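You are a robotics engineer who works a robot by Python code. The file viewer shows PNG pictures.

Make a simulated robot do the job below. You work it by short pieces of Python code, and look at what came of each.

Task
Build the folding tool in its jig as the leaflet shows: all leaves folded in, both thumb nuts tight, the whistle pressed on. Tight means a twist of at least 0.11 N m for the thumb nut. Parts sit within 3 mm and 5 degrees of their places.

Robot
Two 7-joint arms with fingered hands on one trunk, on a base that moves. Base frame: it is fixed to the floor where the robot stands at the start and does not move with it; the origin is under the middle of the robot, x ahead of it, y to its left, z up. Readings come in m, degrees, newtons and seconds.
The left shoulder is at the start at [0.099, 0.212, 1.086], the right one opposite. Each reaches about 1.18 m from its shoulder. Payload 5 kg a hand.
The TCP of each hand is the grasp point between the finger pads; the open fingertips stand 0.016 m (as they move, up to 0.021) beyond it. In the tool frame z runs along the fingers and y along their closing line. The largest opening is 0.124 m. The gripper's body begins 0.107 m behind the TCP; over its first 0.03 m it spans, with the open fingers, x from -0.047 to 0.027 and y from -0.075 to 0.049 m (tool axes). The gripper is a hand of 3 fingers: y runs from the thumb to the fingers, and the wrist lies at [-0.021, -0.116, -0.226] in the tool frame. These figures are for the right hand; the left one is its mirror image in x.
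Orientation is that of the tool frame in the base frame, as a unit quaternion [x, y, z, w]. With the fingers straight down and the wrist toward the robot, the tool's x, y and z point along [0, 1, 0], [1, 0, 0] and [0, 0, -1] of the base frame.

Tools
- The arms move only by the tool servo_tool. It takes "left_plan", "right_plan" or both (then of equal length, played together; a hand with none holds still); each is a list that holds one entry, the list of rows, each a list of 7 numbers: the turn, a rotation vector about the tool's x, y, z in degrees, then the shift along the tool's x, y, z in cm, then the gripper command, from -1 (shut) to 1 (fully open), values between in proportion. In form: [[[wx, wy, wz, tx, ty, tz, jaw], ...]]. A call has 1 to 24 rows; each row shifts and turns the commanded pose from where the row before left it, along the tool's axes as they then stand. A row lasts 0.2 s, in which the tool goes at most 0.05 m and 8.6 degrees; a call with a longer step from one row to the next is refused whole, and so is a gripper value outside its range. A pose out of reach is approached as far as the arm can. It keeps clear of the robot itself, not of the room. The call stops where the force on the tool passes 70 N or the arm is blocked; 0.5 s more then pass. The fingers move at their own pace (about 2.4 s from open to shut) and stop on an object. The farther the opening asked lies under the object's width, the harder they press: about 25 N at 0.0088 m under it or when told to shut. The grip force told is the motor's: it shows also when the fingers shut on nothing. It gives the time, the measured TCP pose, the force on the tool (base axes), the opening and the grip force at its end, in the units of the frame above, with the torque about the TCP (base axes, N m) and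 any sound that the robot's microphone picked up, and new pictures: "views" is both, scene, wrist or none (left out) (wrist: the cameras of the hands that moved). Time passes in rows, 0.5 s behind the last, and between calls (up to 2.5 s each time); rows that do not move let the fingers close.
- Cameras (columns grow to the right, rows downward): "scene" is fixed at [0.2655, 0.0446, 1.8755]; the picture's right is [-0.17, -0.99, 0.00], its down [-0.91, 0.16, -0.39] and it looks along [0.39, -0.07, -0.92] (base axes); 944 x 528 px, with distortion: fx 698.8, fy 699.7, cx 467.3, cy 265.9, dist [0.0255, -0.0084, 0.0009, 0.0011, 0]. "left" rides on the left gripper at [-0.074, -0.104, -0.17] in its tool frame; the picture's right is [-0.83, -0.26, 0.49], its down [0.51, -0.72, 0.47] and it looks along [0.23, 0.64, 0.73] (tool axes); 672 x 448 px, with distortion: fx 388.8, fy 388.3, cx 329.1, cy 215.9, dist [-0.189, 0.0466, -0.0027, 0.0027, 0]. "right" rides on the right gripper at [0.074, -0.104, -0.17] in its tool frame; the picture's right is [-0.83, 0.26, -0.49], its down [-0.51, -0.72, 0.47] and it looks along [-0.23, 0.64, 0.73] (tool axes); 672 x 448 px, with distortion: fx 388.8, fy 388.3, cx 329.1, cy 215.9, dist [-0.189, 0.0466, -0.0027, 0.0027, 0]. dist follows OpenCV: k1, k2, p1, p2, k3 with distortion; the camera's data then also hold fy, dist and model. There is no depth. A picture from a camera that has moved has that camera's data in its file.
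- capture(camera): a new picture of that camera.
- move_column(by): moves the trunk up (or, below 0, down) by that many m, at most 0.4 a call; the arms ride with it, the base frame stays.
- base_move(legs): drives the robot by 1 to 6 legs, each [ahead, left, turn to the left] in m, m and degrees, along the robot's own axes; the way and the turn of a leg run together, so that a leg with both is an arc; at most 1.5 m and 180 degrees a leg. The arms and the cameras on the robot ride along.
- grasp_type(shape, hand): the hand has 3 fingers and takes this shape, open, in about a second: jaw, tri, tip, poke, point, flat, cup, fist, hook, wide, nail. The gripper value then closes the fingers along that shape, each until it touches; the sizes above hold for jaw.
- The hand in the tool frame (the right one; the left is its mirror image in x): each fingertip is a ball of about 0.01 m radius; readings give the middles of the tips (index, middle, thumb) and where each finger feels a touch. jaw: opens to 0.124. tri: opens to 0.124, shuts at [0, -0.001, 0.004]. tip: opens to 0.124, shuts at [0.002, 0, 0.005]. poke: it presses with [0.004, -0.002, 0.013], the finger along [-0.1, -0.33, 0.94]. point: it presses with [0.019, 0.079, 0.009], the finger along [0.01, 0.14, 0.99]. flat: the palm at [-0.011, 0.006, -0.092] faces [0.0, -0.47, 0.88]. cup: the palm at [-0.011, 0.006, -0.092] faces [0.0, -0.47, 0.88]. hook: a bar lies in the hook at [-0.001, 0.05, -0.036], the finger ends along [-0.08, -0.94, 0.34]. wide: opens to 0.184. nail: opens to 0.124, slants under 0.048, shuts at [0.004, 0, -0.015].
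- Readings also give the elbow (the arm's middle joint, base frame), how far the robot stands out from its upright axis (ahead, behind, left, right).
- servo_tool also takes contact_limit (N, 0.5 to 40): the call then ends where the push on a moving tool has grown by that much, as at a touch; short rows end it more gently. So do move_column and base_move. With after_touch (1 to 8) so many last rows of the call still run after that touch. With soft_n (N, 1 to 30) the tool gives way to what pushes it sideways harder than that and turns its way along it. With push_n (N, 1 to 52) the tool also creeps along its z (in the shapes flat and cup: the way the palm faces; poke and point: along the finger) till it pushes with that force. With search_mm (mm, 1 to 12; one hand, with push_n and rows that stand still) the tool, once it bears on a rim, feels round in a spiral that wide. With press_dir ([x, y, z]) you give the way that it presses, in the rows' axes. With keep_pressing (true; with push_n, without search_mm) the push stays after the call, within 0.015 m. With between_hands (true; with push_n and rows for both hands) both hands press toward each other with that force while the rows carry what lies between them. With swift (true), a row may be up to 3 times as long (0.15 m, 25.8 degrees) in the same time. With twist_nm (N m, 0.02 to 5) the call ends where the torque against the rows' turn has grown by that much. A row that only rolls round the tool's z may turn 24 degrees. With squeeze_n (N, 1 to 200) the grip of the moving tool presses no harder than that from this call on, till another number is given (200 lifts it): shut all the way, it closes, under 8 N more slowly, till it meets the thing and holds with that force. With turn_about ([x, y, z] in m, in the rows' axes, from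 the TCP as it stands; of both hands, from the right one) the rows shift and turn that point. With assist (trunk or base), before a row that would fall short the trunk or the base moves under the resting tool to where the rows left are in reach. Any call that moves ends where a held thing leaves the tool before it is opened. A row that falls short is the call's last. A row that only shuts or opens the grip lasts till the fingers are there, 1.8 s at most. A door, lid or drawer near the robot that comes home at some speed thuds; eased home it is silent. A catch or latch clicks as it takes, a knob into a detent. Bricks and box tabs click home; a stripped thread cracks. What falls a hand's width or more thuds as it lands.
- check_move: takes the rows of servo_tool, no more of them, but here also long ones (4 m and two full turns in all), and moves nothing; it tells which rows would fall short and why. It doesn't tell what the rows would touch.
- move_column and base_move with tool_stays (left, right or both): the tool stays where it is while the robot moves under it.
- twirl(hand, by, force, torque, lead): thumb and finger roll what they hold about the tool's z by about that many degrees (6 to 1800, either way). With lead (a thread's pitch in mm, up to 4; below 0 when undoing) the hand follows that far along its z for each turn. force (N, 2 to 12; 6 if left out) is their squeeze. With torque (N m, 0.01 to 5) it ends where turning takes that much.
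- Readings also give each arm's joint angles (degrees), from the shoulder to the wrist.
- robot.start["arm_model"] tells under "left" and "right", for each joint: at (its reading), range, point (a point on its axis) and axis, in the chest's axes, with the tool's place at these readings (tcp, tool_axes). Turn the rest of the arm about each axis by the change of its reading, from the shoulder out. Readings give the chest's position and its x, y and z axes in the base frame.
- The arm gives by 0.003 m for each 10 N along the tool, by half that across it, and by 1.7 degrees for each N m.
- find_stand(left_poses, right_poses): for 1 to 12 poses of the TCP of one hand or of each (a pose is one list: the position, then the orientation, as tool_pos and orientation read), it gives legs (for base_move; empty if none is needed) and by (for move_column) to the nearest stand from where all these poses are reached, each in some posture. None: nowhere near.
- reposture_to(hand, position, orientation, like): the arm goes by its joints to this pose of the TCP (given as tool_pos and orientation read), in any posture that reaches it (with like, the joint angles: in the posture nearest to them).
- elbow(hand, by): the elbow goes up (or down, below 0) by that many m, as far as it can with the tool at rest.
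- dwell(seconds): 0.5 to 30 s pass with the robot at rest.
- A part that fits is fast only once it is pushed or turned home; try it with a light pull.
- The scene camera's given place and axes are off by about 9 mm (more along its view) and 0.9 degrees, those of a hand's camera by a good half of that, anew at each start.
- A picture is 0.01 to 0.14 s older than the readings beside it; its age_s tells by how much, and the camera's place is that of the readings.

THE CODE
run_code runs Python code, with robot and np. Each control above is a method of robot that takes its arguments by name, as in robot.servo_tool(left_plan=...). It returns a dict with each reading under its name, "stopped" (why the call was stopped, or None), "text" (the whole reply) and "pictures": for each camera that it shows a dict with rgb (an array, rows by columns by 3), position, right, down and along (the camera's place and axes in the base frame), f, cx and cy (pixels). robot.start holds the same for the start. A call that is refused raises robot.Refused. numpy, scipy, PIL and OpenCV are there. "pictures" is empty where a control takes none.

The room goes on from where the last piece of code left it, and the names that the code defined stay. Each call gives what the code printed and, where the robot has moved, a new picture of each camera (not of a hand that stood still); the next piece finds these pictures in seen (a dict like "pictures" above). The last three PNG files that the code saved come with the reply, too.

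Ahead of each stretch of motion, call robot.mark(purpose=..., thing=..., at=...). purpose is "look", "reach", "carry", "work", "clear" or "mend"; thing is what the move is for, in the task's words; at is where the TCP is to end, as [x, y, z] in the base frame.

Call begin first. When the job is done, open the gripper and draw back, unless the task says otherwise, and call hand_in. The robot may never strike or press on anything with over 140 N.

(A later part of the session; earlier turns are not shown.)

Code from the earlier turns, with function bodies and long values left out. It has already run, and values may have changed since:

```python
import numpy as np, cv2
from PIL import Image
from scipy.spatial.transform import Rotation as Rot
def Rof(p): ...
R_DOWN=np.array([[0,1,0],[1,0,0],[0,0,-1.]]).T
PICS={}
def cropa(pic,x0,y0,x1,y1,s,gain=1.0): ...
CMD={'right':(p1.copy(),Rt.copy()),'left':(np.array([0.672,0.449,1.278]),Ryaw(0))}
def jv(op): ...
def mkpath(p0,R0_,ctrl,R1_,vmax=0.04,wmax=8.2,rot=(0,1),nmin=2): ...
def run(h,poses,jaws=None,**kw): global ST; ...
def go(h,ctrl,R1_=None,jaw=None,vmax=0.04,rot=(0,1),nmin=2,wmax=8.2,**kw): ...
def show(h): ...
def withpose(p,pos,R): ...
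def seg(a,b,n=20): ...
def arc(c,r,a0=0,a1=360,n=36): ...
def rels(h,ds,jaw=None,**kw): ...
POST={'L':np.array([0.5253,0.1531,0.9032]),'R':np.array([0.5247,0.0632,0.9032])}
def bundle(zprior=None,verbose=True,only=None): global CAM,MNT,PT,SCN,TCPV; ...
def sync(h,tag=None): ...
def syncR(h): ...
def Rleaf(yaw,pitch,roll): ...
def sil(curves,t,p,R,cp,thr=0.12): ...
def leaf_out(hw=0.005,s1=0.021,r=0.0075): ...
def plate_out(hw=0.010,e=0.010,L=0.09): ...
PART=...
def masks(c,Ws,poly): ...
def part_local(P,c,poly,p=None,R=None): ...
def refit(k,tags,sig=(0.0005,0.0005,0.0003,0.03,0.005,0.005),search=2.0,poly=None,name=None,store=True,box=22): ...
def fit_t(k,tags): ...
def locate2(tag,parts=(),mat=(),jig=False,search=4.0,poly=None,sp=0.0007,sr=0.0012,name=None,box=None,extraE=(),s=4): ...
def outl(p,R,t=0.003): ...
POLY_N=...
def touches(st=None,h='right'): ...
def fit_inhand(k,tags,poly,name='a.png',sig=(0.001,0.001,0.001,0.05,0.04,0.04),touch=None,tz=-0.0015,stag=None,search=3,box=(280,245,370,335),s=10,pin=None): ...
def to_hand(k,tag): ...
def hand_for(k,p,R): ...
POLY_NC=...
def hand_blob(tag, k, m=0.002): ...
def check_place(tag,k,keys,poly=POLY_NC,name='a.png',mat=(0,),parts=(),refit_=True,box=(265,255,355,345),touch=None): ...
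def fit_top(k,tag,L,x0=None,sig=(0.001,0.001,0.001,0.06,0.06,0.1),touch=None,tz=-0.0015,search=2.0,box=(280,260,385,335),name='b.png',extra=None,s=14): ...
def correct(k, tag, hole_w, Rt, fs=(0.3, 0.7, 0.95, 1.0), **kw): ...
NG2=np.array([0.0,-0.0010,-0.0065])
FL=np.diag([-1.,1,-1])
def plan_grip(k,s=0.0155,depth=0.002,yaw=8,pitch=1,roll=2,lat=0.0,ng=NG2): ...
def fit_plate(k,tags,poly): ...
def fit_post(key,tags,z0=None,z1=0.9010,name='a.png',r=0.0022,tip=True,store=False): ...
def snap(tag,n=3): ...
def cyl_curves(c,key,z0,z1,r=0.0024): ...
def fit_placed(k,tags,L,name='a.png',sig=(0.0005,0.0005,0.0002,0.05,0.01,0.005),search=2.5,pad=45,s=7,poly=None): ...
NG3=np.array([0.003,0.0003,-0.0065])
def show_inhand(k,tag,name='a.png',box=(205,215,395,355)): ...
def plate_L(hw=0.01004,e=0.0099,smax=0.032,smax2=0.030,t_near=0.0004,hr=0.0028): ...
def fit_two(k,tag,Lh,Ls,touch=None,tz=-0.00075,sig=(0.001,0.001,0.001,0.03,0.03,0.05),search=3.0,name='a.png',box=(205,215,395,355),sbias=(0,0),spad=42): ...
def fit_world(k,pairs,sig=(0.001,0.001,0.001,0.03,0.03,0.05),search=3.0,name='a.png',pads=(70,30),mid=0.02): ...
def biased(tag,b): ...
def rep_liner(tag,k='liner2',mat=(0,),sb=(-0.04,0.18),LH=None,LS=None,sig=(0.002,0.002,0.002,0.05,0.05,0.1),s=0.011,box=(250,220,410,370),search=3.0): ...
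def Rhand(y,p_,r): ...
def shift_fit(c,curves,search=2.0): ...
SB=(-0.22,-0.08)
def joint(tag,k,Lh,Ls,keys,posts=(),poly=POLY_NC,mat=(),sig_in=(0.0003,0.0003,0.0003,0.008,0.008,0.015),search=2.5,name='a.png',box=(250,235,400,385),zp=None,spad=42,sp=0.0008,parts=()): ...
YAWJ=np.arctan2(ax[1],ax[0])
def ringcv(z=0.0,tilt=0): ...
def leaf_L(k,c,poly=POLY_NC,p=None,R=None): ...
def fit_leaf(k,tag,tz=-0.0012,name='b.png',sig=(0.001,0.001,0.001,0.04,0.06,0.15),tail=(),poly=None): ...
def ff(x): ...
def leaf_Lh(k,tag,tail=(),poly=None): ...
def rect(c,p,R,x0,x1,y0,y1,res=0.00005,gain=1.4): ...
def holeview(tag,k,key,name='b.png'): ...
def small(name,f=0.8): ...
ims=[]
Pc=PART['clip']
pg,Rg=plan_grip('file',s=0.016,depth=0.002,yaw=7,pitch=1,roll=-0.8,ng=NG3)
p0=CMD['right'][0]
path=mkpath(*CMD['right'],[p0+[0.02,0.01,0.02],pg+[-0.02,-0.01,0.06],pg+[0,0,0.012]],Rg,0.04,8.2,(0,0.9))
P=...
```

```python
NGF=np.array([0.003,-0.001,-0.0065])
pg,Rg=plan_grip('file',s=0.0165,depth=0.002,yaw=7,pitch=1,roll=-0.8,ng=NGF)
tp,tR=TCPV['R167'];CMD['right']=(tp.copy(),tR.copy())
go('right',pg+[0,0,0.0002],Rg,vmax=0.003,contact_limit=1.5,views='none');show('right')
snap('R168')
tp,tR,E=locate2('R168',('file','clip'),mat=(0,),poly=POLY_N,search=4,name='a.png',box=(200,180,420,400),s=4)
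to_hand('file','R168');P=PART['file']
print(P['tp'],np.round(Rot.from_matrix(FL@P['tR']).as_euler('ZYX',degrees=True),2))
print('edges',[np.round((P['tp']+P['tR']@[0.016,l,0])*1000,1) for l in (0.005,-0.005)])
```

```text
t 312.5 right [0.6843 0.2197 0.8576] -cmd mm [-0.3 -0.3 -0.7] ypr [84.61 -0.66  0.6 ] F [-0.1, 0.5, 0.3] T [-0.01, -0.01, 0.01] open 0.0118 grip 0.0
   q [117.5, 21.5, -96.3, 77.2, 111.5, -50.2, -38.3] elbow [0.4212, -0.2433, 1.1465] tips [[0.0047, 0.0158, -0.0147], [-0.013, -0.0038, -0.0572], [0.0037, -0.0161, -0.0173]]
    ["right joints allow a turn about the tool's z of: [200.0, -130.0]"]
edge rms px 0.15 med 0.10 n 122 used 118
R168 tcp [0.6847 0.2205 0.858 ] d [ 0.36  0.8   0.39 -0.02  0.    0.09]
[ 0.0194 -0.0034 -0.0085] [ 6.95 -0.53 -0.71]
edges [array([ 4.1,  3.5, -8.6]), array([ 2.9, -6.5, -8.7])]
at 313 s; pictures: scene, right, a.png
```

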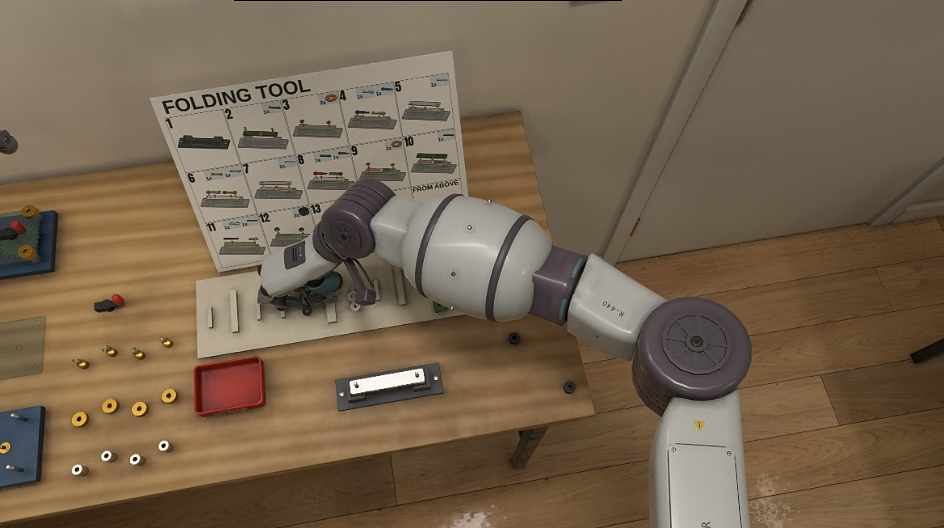

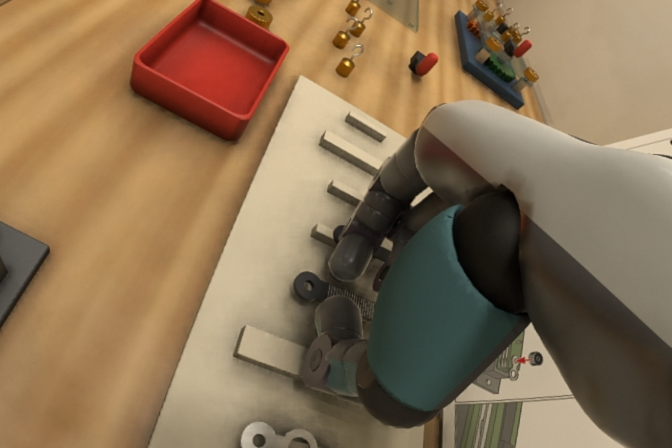

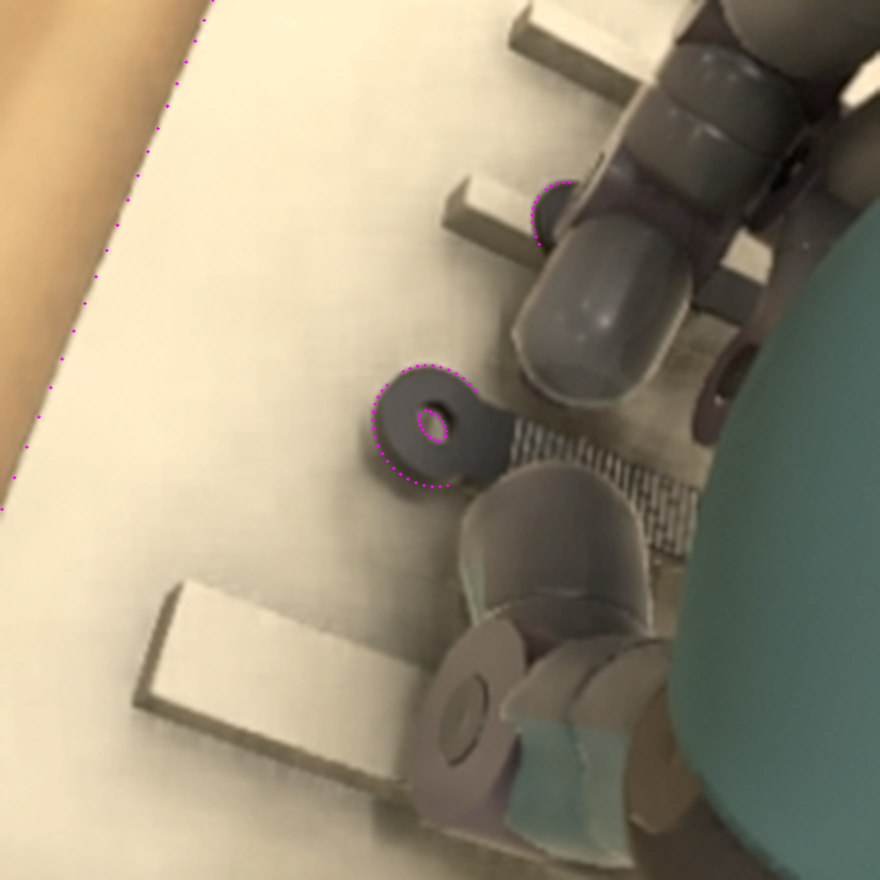

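```python
sync('right');syncR('right')
rels('right',[(0,0,0)],-1.0,squeeze_n=5,views='none');show('right')
snap('R169')
tp,tR,E=locate2('R169',('clip',),mat=(0,),poly=POLY_NC,search=3)
fit_leaf('file','R169')
```

```text
t 313.6 right [0.6843 0.2196 0.8575] -cmd mm [ 0.  -0.1 -0.1] ypr [84.61 -0.65  0.83] F [-0.6, -0.5, 0.0] T [0.01, -0.01, -0.01] open 0.005 grip 5.1
   q [117.5, 21.5, -96.3, 77.2, 111.5, -50.2, -38.3] elbow [0.4212, -0.2433, 1.1465] tips [[0.0062, 0.0122, -0.0144], [-0.0121, -0.0048, -0.0624], [0.0033, -0.0138, -0.0173]]
    ['left_mean force: [-0.24, 0.02, 0.14]', 'right_mean force: [0.18, -0.1, 0.39]', 'right_touch: [[-0.0003, 0.0044, -0.0069], -, [0.0008, -0.0061, -0.0062]]', "right joints allow a turn about the tool's z of: [200.0, -130.0]"]
edge rms px 0.12 med 0.08 n 76 used 76
R169 tcp [0.6846 0.2202 0.858 ] d [ 0.31  0.6   0.48 -0.01  0.    0.09]
edge rms px 0.19 med 0.13 n 60 used 55
file hole in tool [ 0.0194 -0.0028 -0.0077] ypr [ 5.92 -1.47  1.65]
  touches in part [array([20.3,  5.1, -1.5]), array([18.1, -5.3, -1.8])]
edge rms px 0.18 med 0.14 n 60 used 54
file hole in tool [ 0.0193 -0.0025 -0.0072] ypr [ 4.96 -2.41  2.11]
  touches in part [array([20.1,  5.1, -1.3]), array([18.1, -5.3, -1.5])]
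at 314 s; pictures: scene, right, b.png
```

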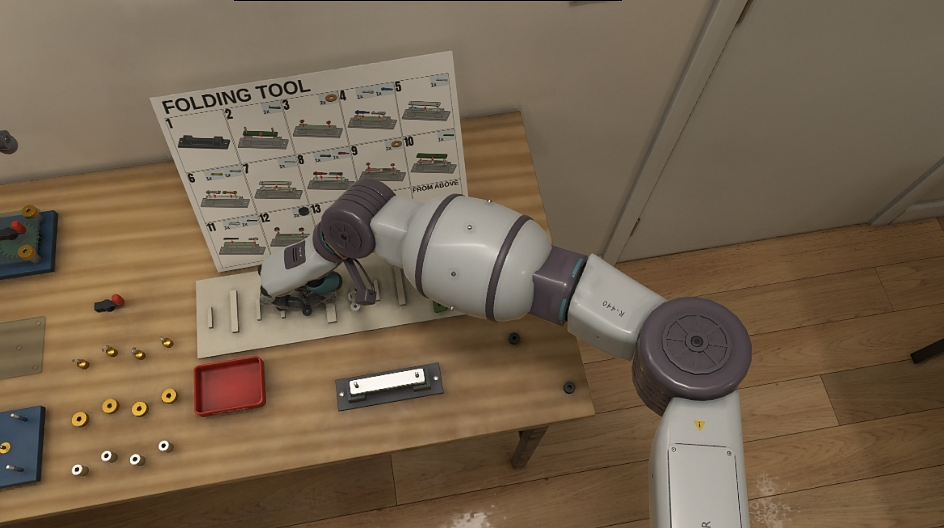

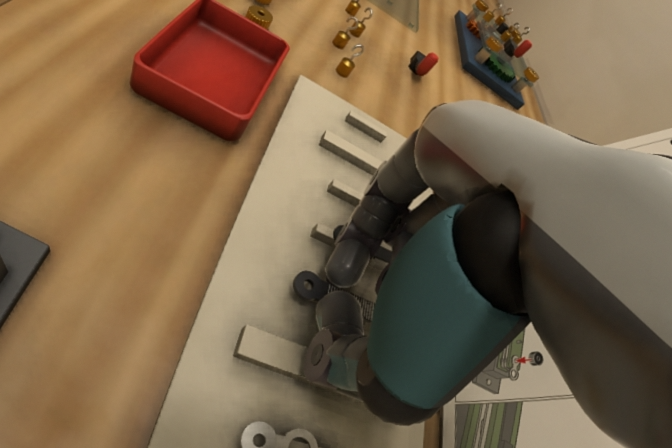

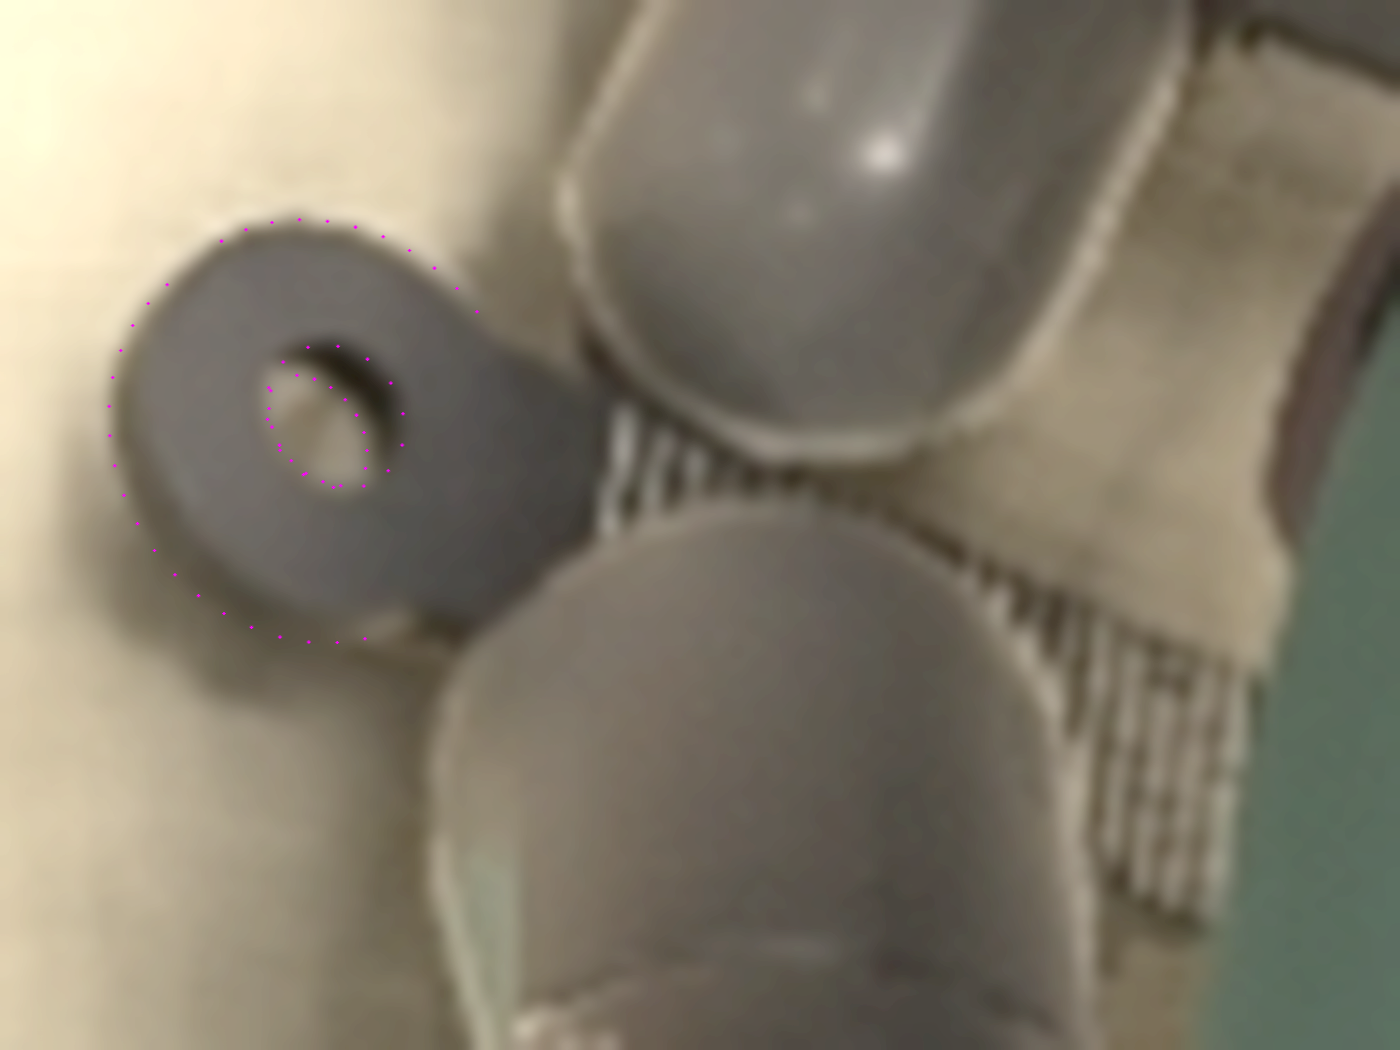

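```python
STACKZ=0.8862
pp,Rp=hand_for('file',np.r_[POST['R'][:2],STACKZ+0.003],Rleaf(YAWJ,0,0))
robot.mark(purpose='carry',thing='file leaf',at=[float(v) for v in pp])
rels('right',[(0,0,0.002),(0,0,0.005),(0,0,0.009)],views='none');show('right')
snap('R170')
tp,tR,E=locate2('R170',('clip',),mat=(0,),poly=POLY_NC,search=3)
tailF=[seg([0.037,0.0052,0],[0.025,0.0052,0],8)]
fit_leaf('file','R170',tail=tailF)
show_inhand('file','R170',box=(270,240,400,350))
```

```text
t 314.6 right [0.685  0.2207 0.8661] -cmd mm [ 0.7  1.  -0.5] ypr [84.84 -0.77  0.84] F [0.2, 0.3, 1.1] T [-0.02, -0.01, 0.0] open 0.0038 grip 4.5
   q [117.9, 21.5, -95.9, 77.1, 111.5, -50.9, -38.1] elbow [0.4241, -0.2422, 1.1494] tips [[0.0062, 0.0122, -0.0144], [-0.012, -0.004, -0.0688], [0.0032, -0.014, -0.0164]]
    ['right_touch: [[-0.0001, 0.0049, -0.0052], -, [0.0005, -0.0071, -0.0061]]', "right joints allow a turn about the tool's z of: [200.0, -130.0]"]
edge rms px 0.14 med 0.12 n 80 used 80
R170 tcp [0.6856 0.2213 0.8664] d [ 0.64  0.64  0.33  0.01 -0.   -0.1 ]
edge rms px 0.19 med 0.17 n 68 used 61
file hole in tool [ 0.0191 -0.0024 -0.006 ] ypr [ 4.33 -4.11  7.  ]
  touches in part [array([19.6,  5.5, -2.9]), array([18.1, -6.2, -0.5])]
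edge rms px 0.19 med 0.14 n 68 used 61
file hole in tool [ 0.019  -0.0021 -0.0055] ypr [ 3.78 -5.05  7.02]
  touches in part [array([19.4,  5.4, -2.7]), array([18.1, -6.3, -0.3])]
at 315 s; pictures: scene, right, b.png, a.png
```

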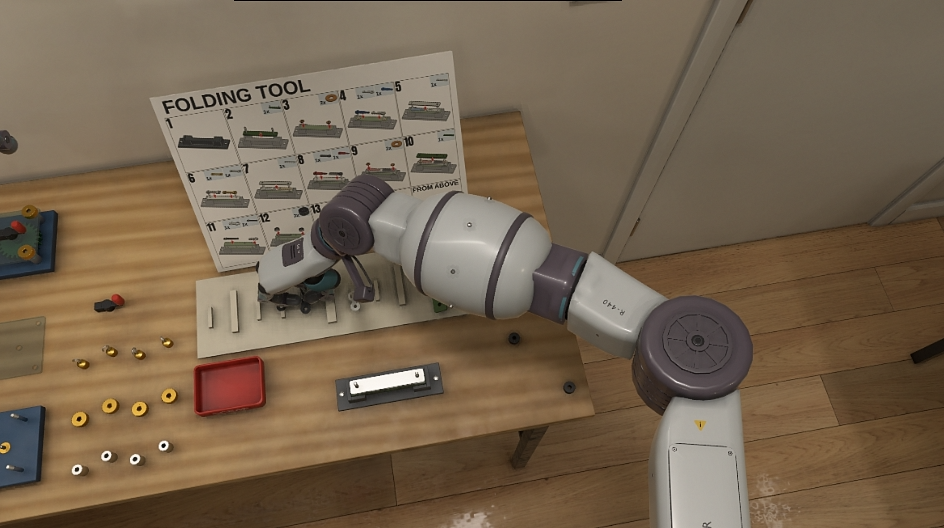

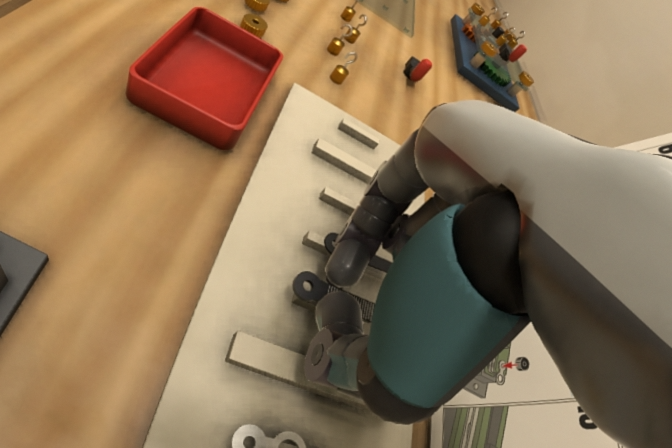

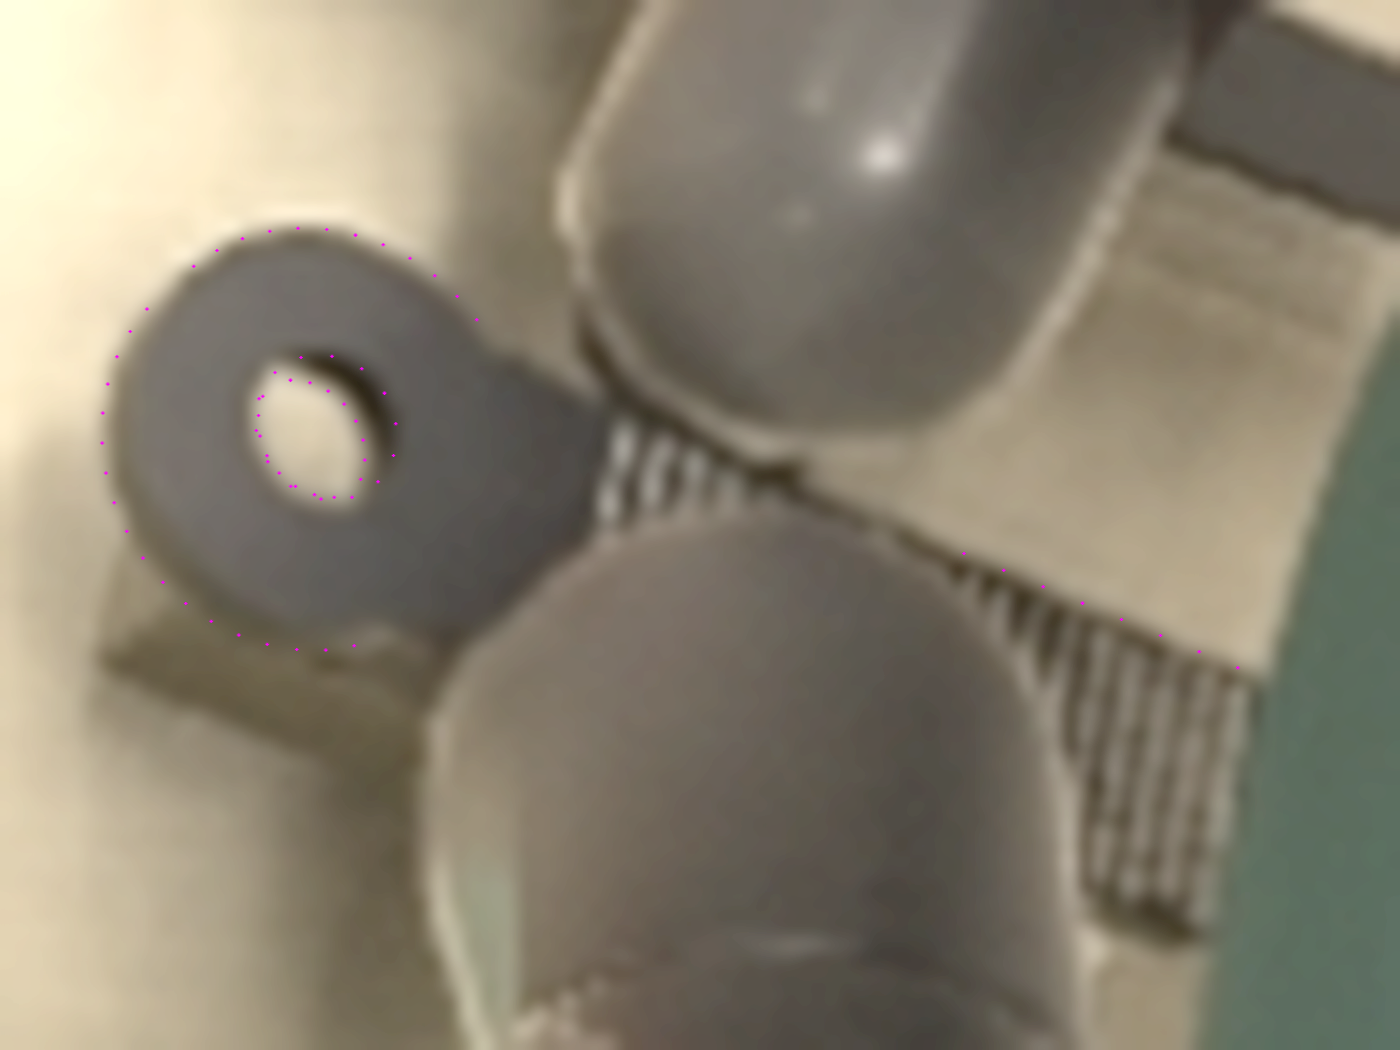

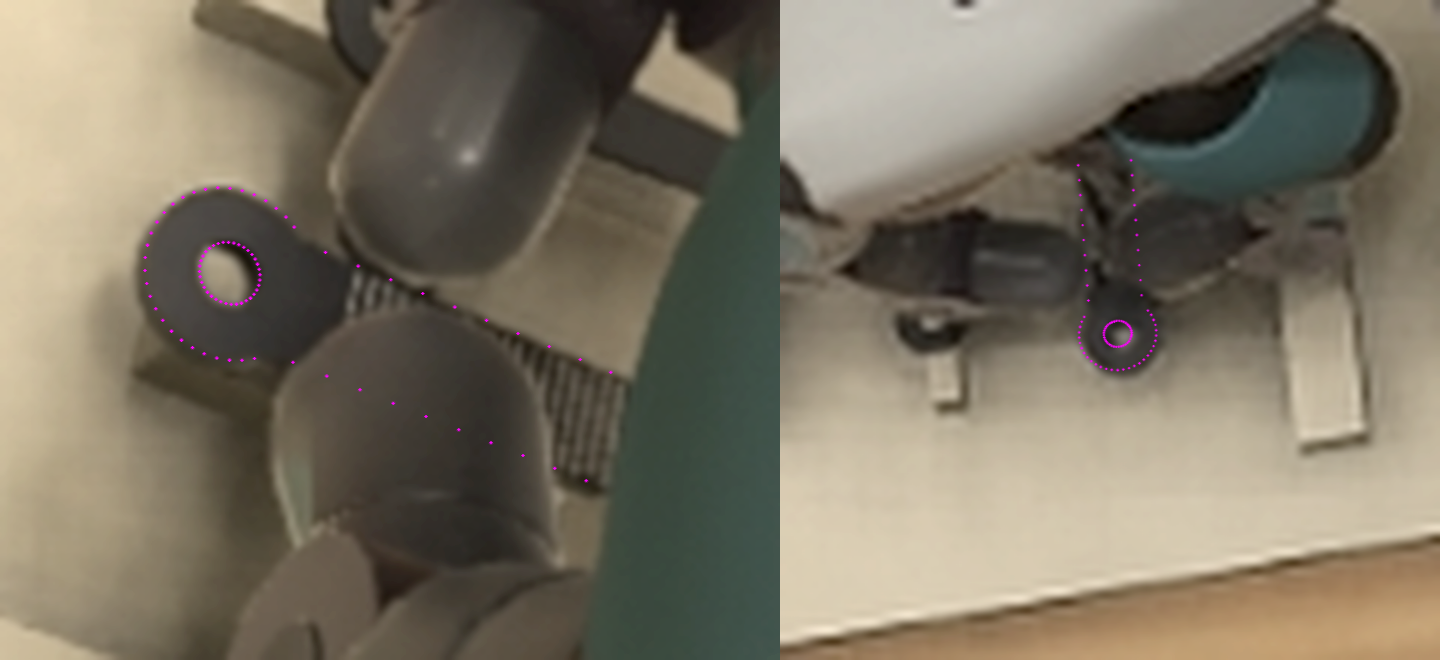

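```python
ST=robot.dwell(seconds=1.0);show('right')
snap('R171');TCPV['R171']=TCPV['R170'];CAM['R171']=withpose(PICS['R171'],CAM['R170']['position'],Rof(CAM['R170']))
fit_leaf('file','R171',tail=tailF,sig=(0.0005,0.0005,0.0005,0.02,0.02,0.05))
a,b=[PICS[t]['rgb'].astype(float)[255:330,285:385] for t in ('R170','R171')]
b*=a.mean()/b.mean()
Image.fromarray(cv2.resize(np.clip(128+3*(a-b),0,255).astype(np.uint8),None,fx=8,fy=8,interpolation=cv2.INTER_NEAREST)).save('a.png')
```

```text
t 315.6 right [0.6851 0.2203 0.8664] -cmd mm [ 0.8  0.6 -0.2] ypr [84.61 -0.65  0.83] F [-1.0, 0.1, -0.3] T [0.03, 0.01, 0.0] open 0.0038 grip 5.1
   q [117.9, 21.5, -95.9, 77.2, 111.5, -50.9, -38.1] elbow [0.4241, -0.2422, 1.1494] tips [[0.0062, 0.0122, -0.0144], [-0.012, -0.004, -0.0688], [0.0032, -0.014, -0.0164]]
    ['left_mean force: [-0.15, 0.03, -0.05]', 'right_mean force: [0.18, -0.14, -0.01]', 'right_touch: [[-0.0008, 0.0044, -0.0061], -, [0.0006, -0.0072, -0.0066]]']
edge rms px 0.19 med 0.15 n 68 used 60
file hole in tool [ 0.019  -0.0021 -0.0056] ypr [ 3.54 -5.41  7.11]
  touches in part [array([20.1,  5.1, -2.1]), array([18. , -6.3,  0. ])]
edge rms px 0.19 med 0.15 n 68 used 59
file hole in tool [ 0.019  -0.0021 -0.0057] ypr [ 3.43 -5.61  7.03]
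  touches in part [array([20.1,  5.1, -2.2]), array([18.1, -6.2, -0.1])]
at 316 s; pictures: scene, b.png, a.png
```

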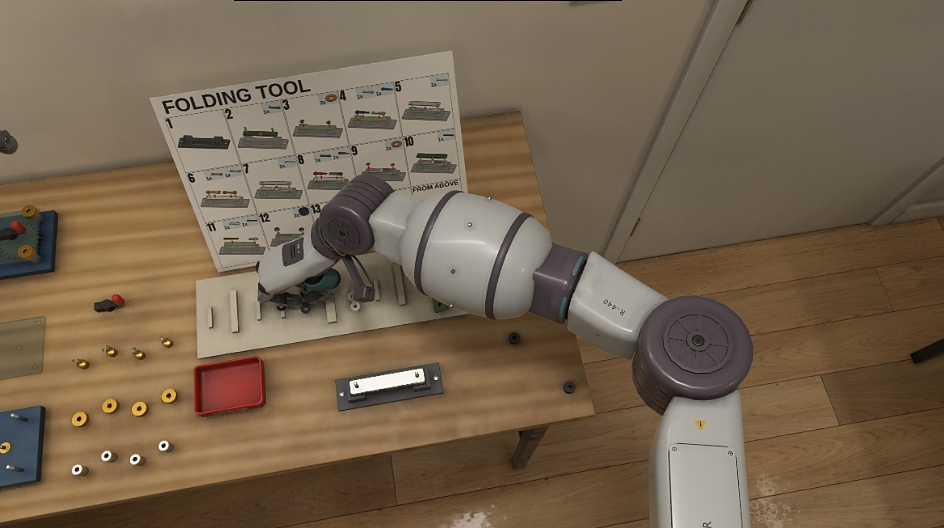

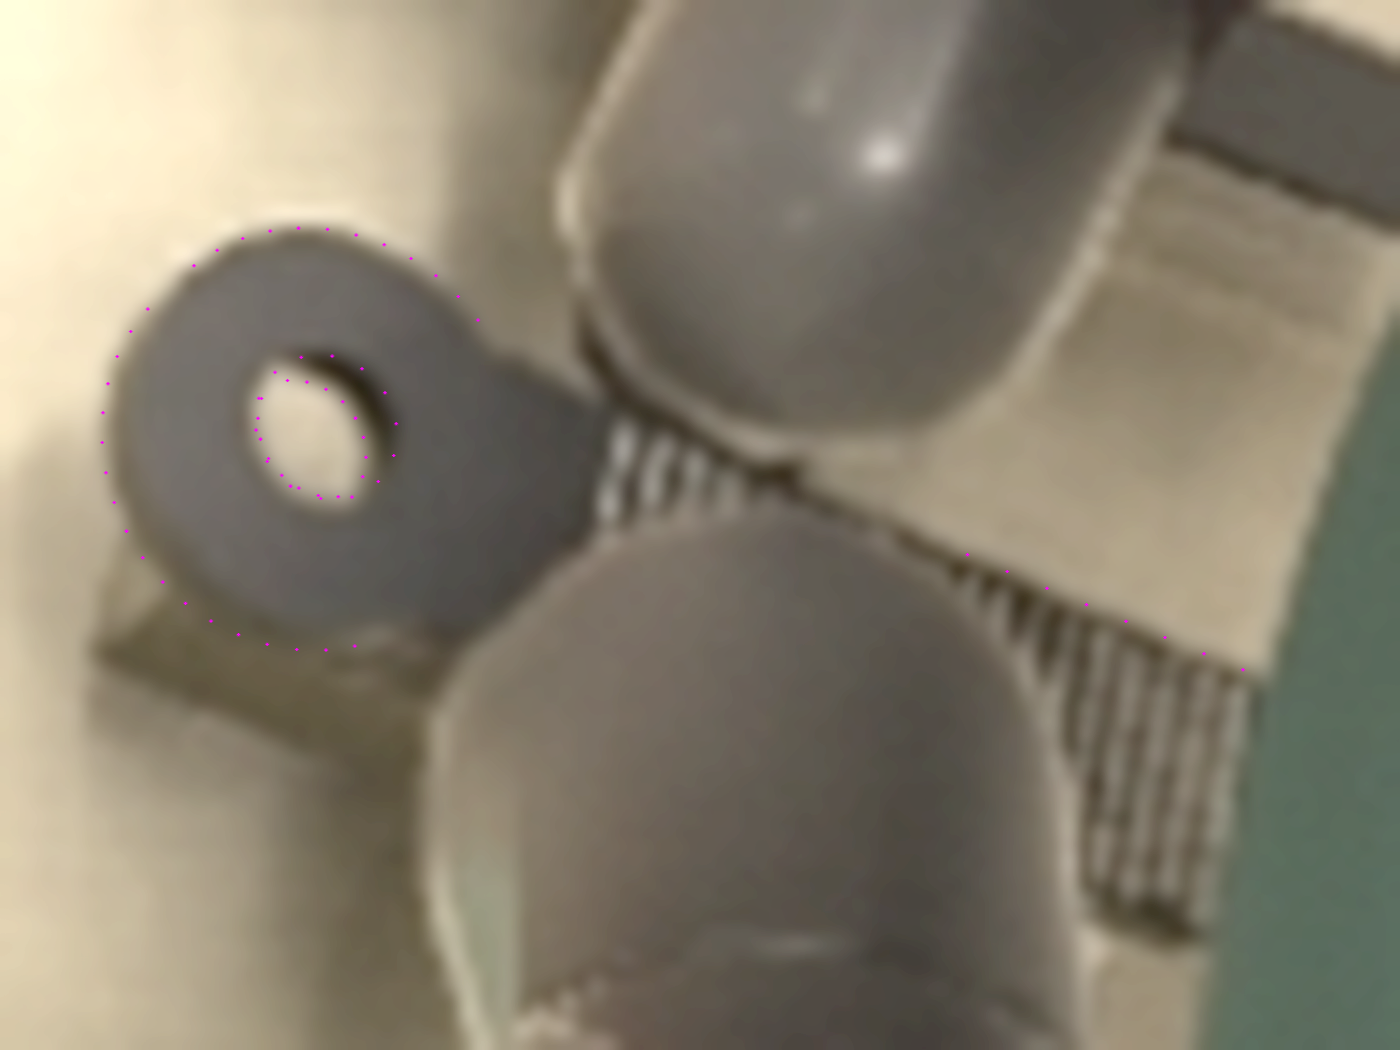

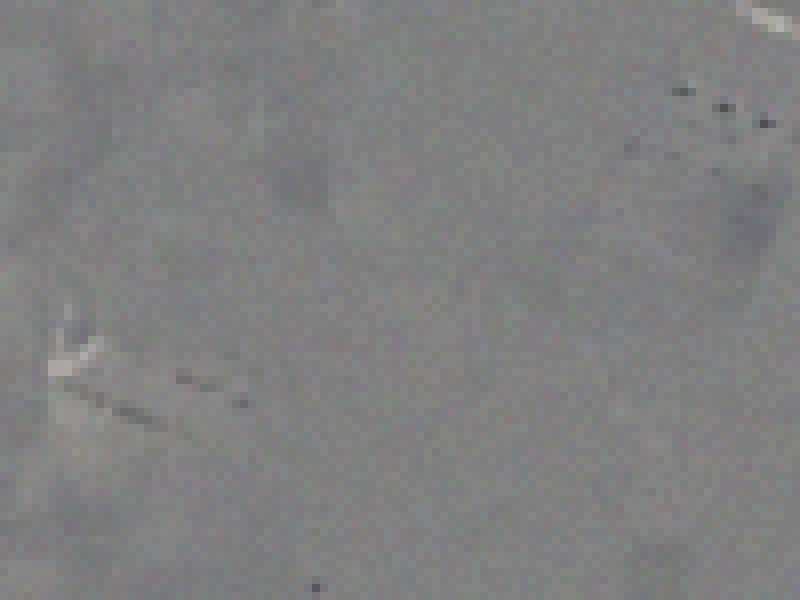

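```python
tp,tR,E=locate2('R171',('clip','ring'),mat=(0,3),poly=POLY_NC,search=3)
P=PART['file'];P['t']=0.0027;P['out']=leaf_out(0.0051,0.036,0.00735)
cS=CAM['SR171']
# local scene bias from the clip head, mat edge
def refit_file():
    Lh=leaf_Lh('file','R171',tail=[seg([0.037,0.0051,0],[0.025,0.0051,0],8)])
    tp,tR=TCPV['R171'];Ls=sil([arc([0,0,0],0.00735,70,290,24)],P['t'],tp+tR@P['tp'],tR@P['tR'],cS['position'])
    T=touches()
    P_=fit_two('file','R171',Lh,Ls,touch=[T[0],T[2]],tz=-0.0012,sig=(0.001,0.001,0.001,0.04,0.04,0.1),search=2,box=(270,240,400,350),spad=22)
P['tp']=np.array([0.0192,-0.0028,-0.0072]);P['tR']=FL@Rleaf(*np.radians([5.5,2,5]))
refit_file();refit_file()
```

```text
edge rms px 0.19 med 0.09 n 143 used 143
R171 tcp [0.6857 0.2213 0.8664] d [ 0.6   0.96  0.02  0.   -0.    0.06]
edge rms px 0.18 med 0.12 n 90 used 79
file hole in tool [ 0.0196 -0.0032 -0.0073] ypr [ 5.71 -2.06  7.04]
  touches in part [array([21. ,  5.2, -2.6]), array([18.5, -6. , -0.6])]
edge rms px 0.17 med 0.13 n 90 used 79
file hole in tool [ 0.0196 -0.0032 -0.0074] ypr [ 5.75 -1.99  7.08]
  touches in part [array([21. ,  5.2, -2.6]), array([18.5, -6. , -0.7])]
at 316 s; pictures: a.png
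```

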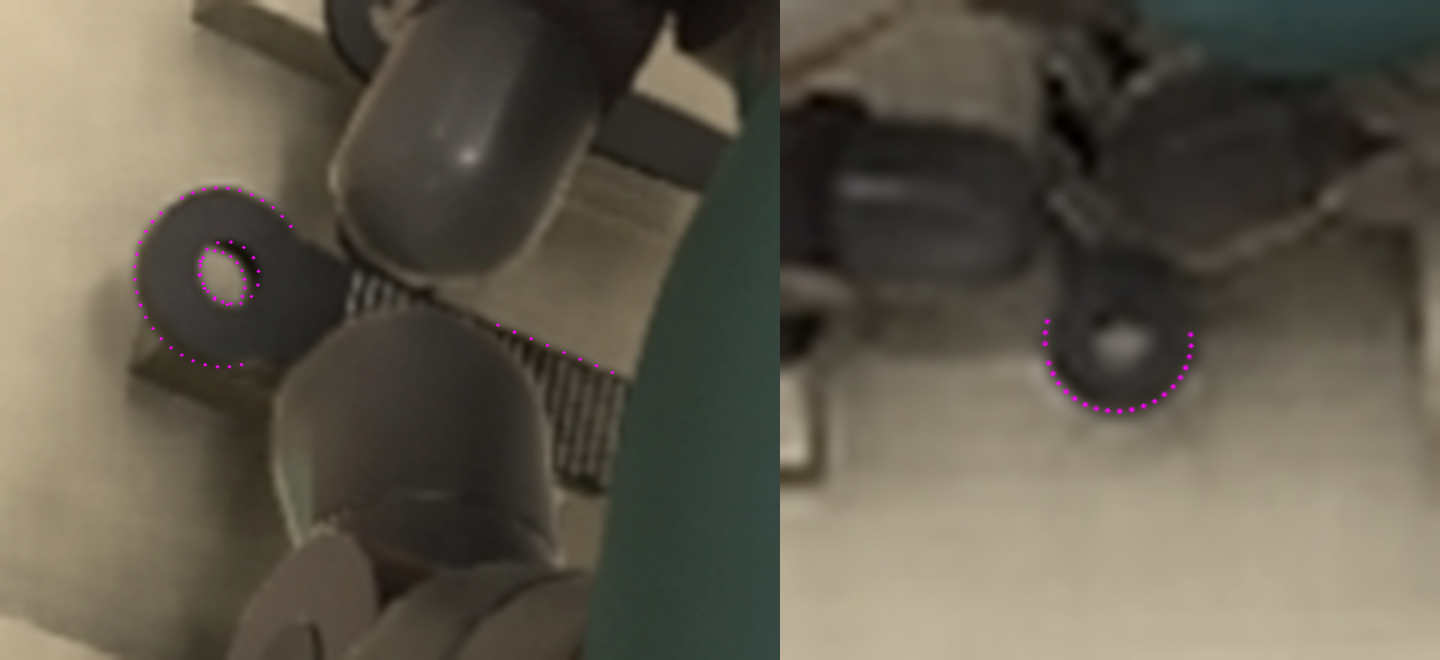

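```python
ph,Rh=hand_for('file',np.r_[POST['R'][:2]+[0.0008,-0.0003],0.9024+0.0027+0.006],Rleaf(YAWJ,0,0))
sync('right');syncR('right');p0=CMD['right'][0]
path=mkpath(*CMD['right'],[p0+[0,0,0.05],ph+[0.02,0.02,0.04],ph],Rh,0.028,7,(0.08,0.92))
run('right',path,views='none');show('right')
snap('R172');print(touches())
P=PART['file']
LhF=leaf_Lh('file','R172',tail=[seg([0.037,0.0051,0],[0.025,0.0051,0],8)])
def LsF(tag,k='file',r=0.00735,a=(95,265)):
    P=PART[k];p=PICS[tag];return sil([arc([0,0,0],r,a[0],a[1],20)],P['t'],p['tp']+p['tR']@P['tp'],p['tR']@P['tR'],CAM['S'+tag]['position'])
d=joint('R172','file',LhF,None,'R',posts=('R',),parts=('liner1',),box=(230,235,380,385),spad=25);small('a.png')
```

```text
t 319.5 right [0.5254 0.0822 0.9041] -cmd mm [-1.  -0.2  1.1] ypr [174.45   7.19   0.95] F [-1.0, -0.2, 0.4] T [0.02, 0.02, -0.04] open 0.0035 grip 4.8
   q [120.6, 27.7, -93.3, 94.4, 117.2, -96.3, -106.6] elbow [0.4059, -0.2921, 1.1681] tips [[0.0062, 0.0122, -0.0144], [-0.012, -0.004, -0.0688], [0.0032, -0.014, -0.0164]]
    ['right_touch: [[0.0004, 0.0051, -0.0061], -, [-0.0014, -0.0065, -0.0067]]', "right joints allow a turn about the tool's z of: [250.0, -80.0]"]
[array([ 0.0004,  0.0051, -0.0061]), None, array([-0.0014, -0.0065, -0.0067])]
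edge rms px 0.14 med 0.10 n 104 used 90
R172 tcp [0.5239 0.0831 0.9042] d [-1.49  0.9   0.05  0.01  0.01  0.01]
edge rms px 0.17 med 0.12 n 187 used 161
tcp [0.5239 0.0831 0.9042] -read [-1.47  0.9   0.12] in hand [ 0.0193 -0.0032 -0.0074] [ 5.97 -2.09  6.6 ]
part [0.5243 0.0638 0.9123] [90.54 -0.39 -0.43]
R post - hole bottom mm [ 1.48 -0.67 -7.19]
at 320 s; pictures: scene, right, a.png
```

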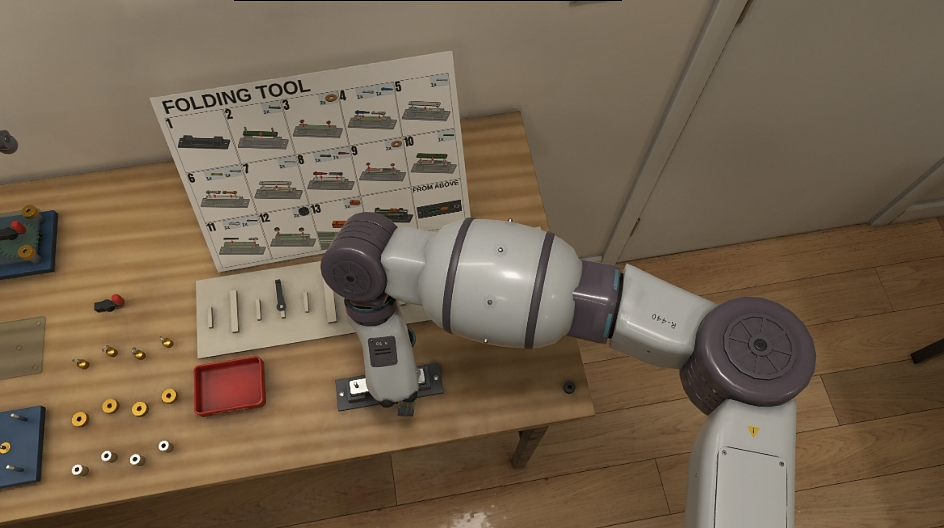

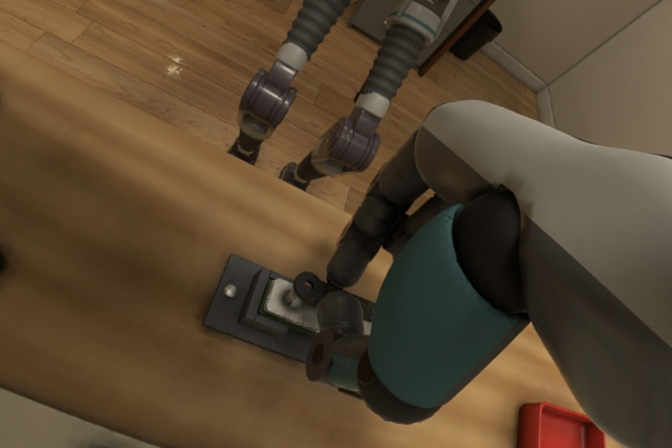

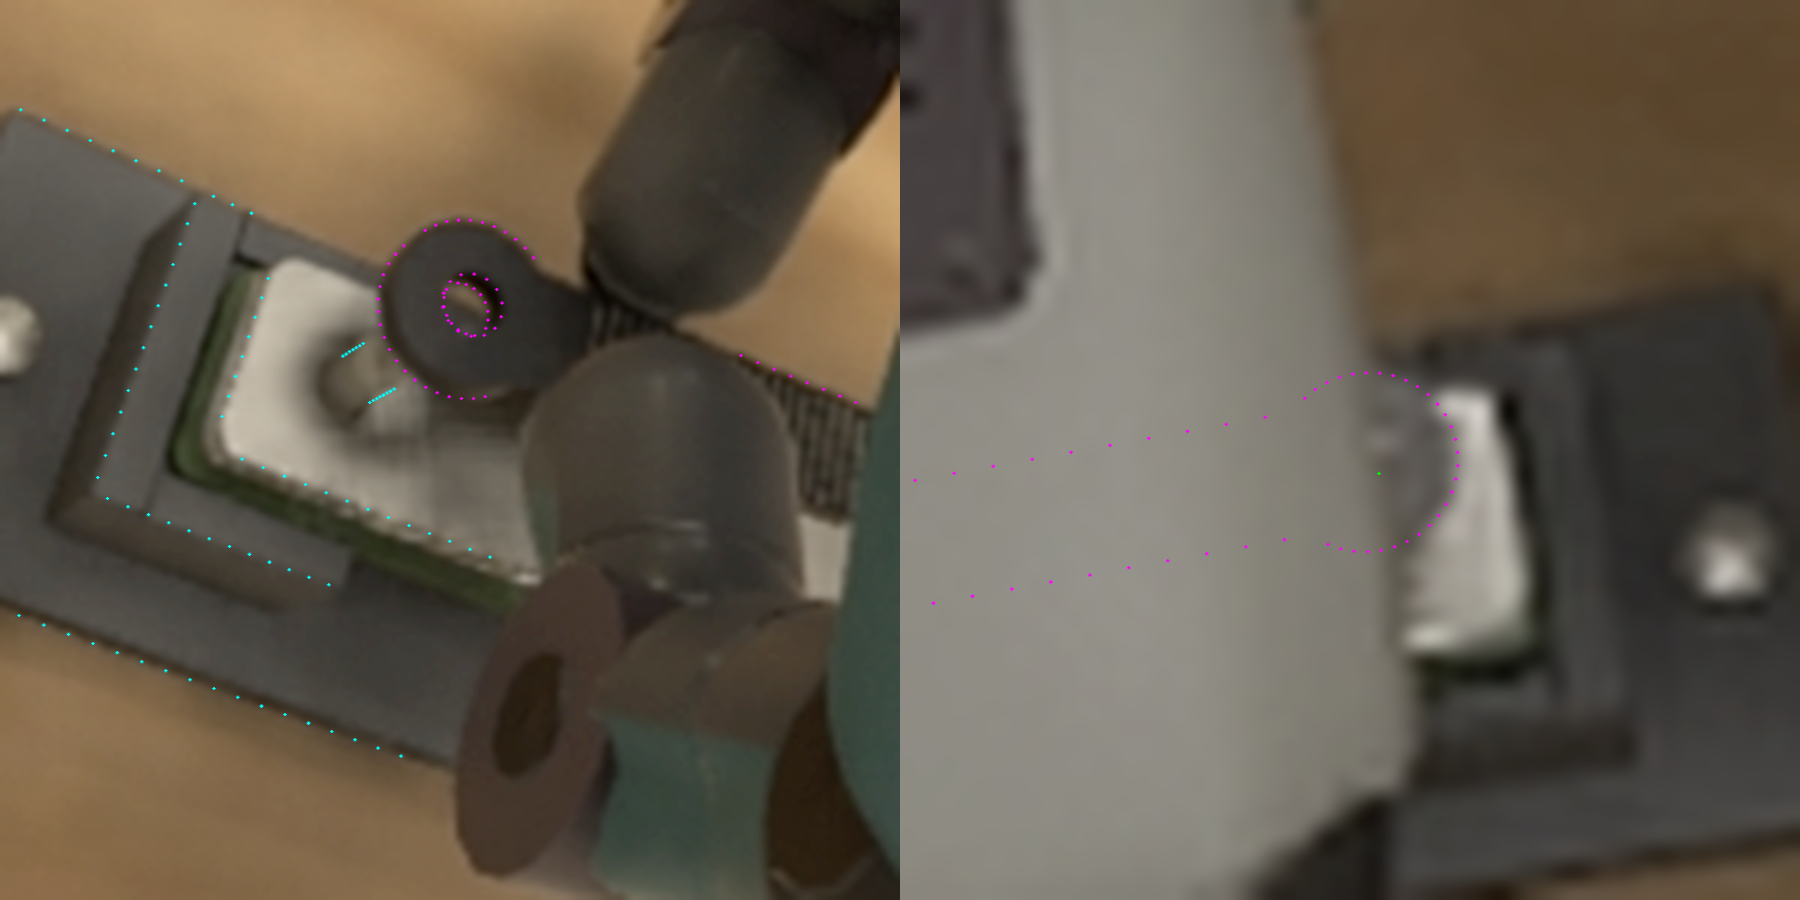

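```python
x=fit_post('R',['R166','R165'],z0=0.889,name='b.png')
x=fit_post('R',['R166'],z0=0.889,name=None)
P=PART['liner1'];p_=P['p'].copy();R_=P['R'].copy()
Lt=[seg([-0.006,-0.01,0],[0.096,-0.01,0],40),seg([0.096,0.01,0],[-0.006,0.01,0],40),seg([-0.01,0.006,0],[-0.01,-0.006,0],8),seg([0.1,-0.006,0],[0.1,0.006,0],8)]
L166=[seg([-0.006,-0.0099,0],[0.060,-0.0099,0],30),seg([0.06,0.0099,0],[-0.006,0.0099,0],30),seg([-0.0099,0.006,0],[-0.0099,-0.006,0],8)]
fit_world('liner1',[('R166',L166),(biased('SR170',SB),Lt)],sig=(0.001,0.001,0.001,0.01,0.005,0.005),pads=(70,40),mid=0.04)
print(POST)
```

```text
edge rms px 0.14 med 0.10 n 66 used 66
R shift mm [-0.03 -0.32  2.5  -0.05]
edge rms px 0.09 med 0.05 n 33 used 33
R shift mm [ 0.01 -0.37  2.49  0.04]
edge rms px 0.18 med 0.13 n 164 used 164
liner1 [0.5262 0.0628 0.8859] ypr [90.21  0.09  0.2 ]
{'L': array([0.5259, 0.1531, 0.9024]), 'R': array([0.5258, 0.0631, 0.9024])}
at 320 s; pictures: b.png, a.png
```

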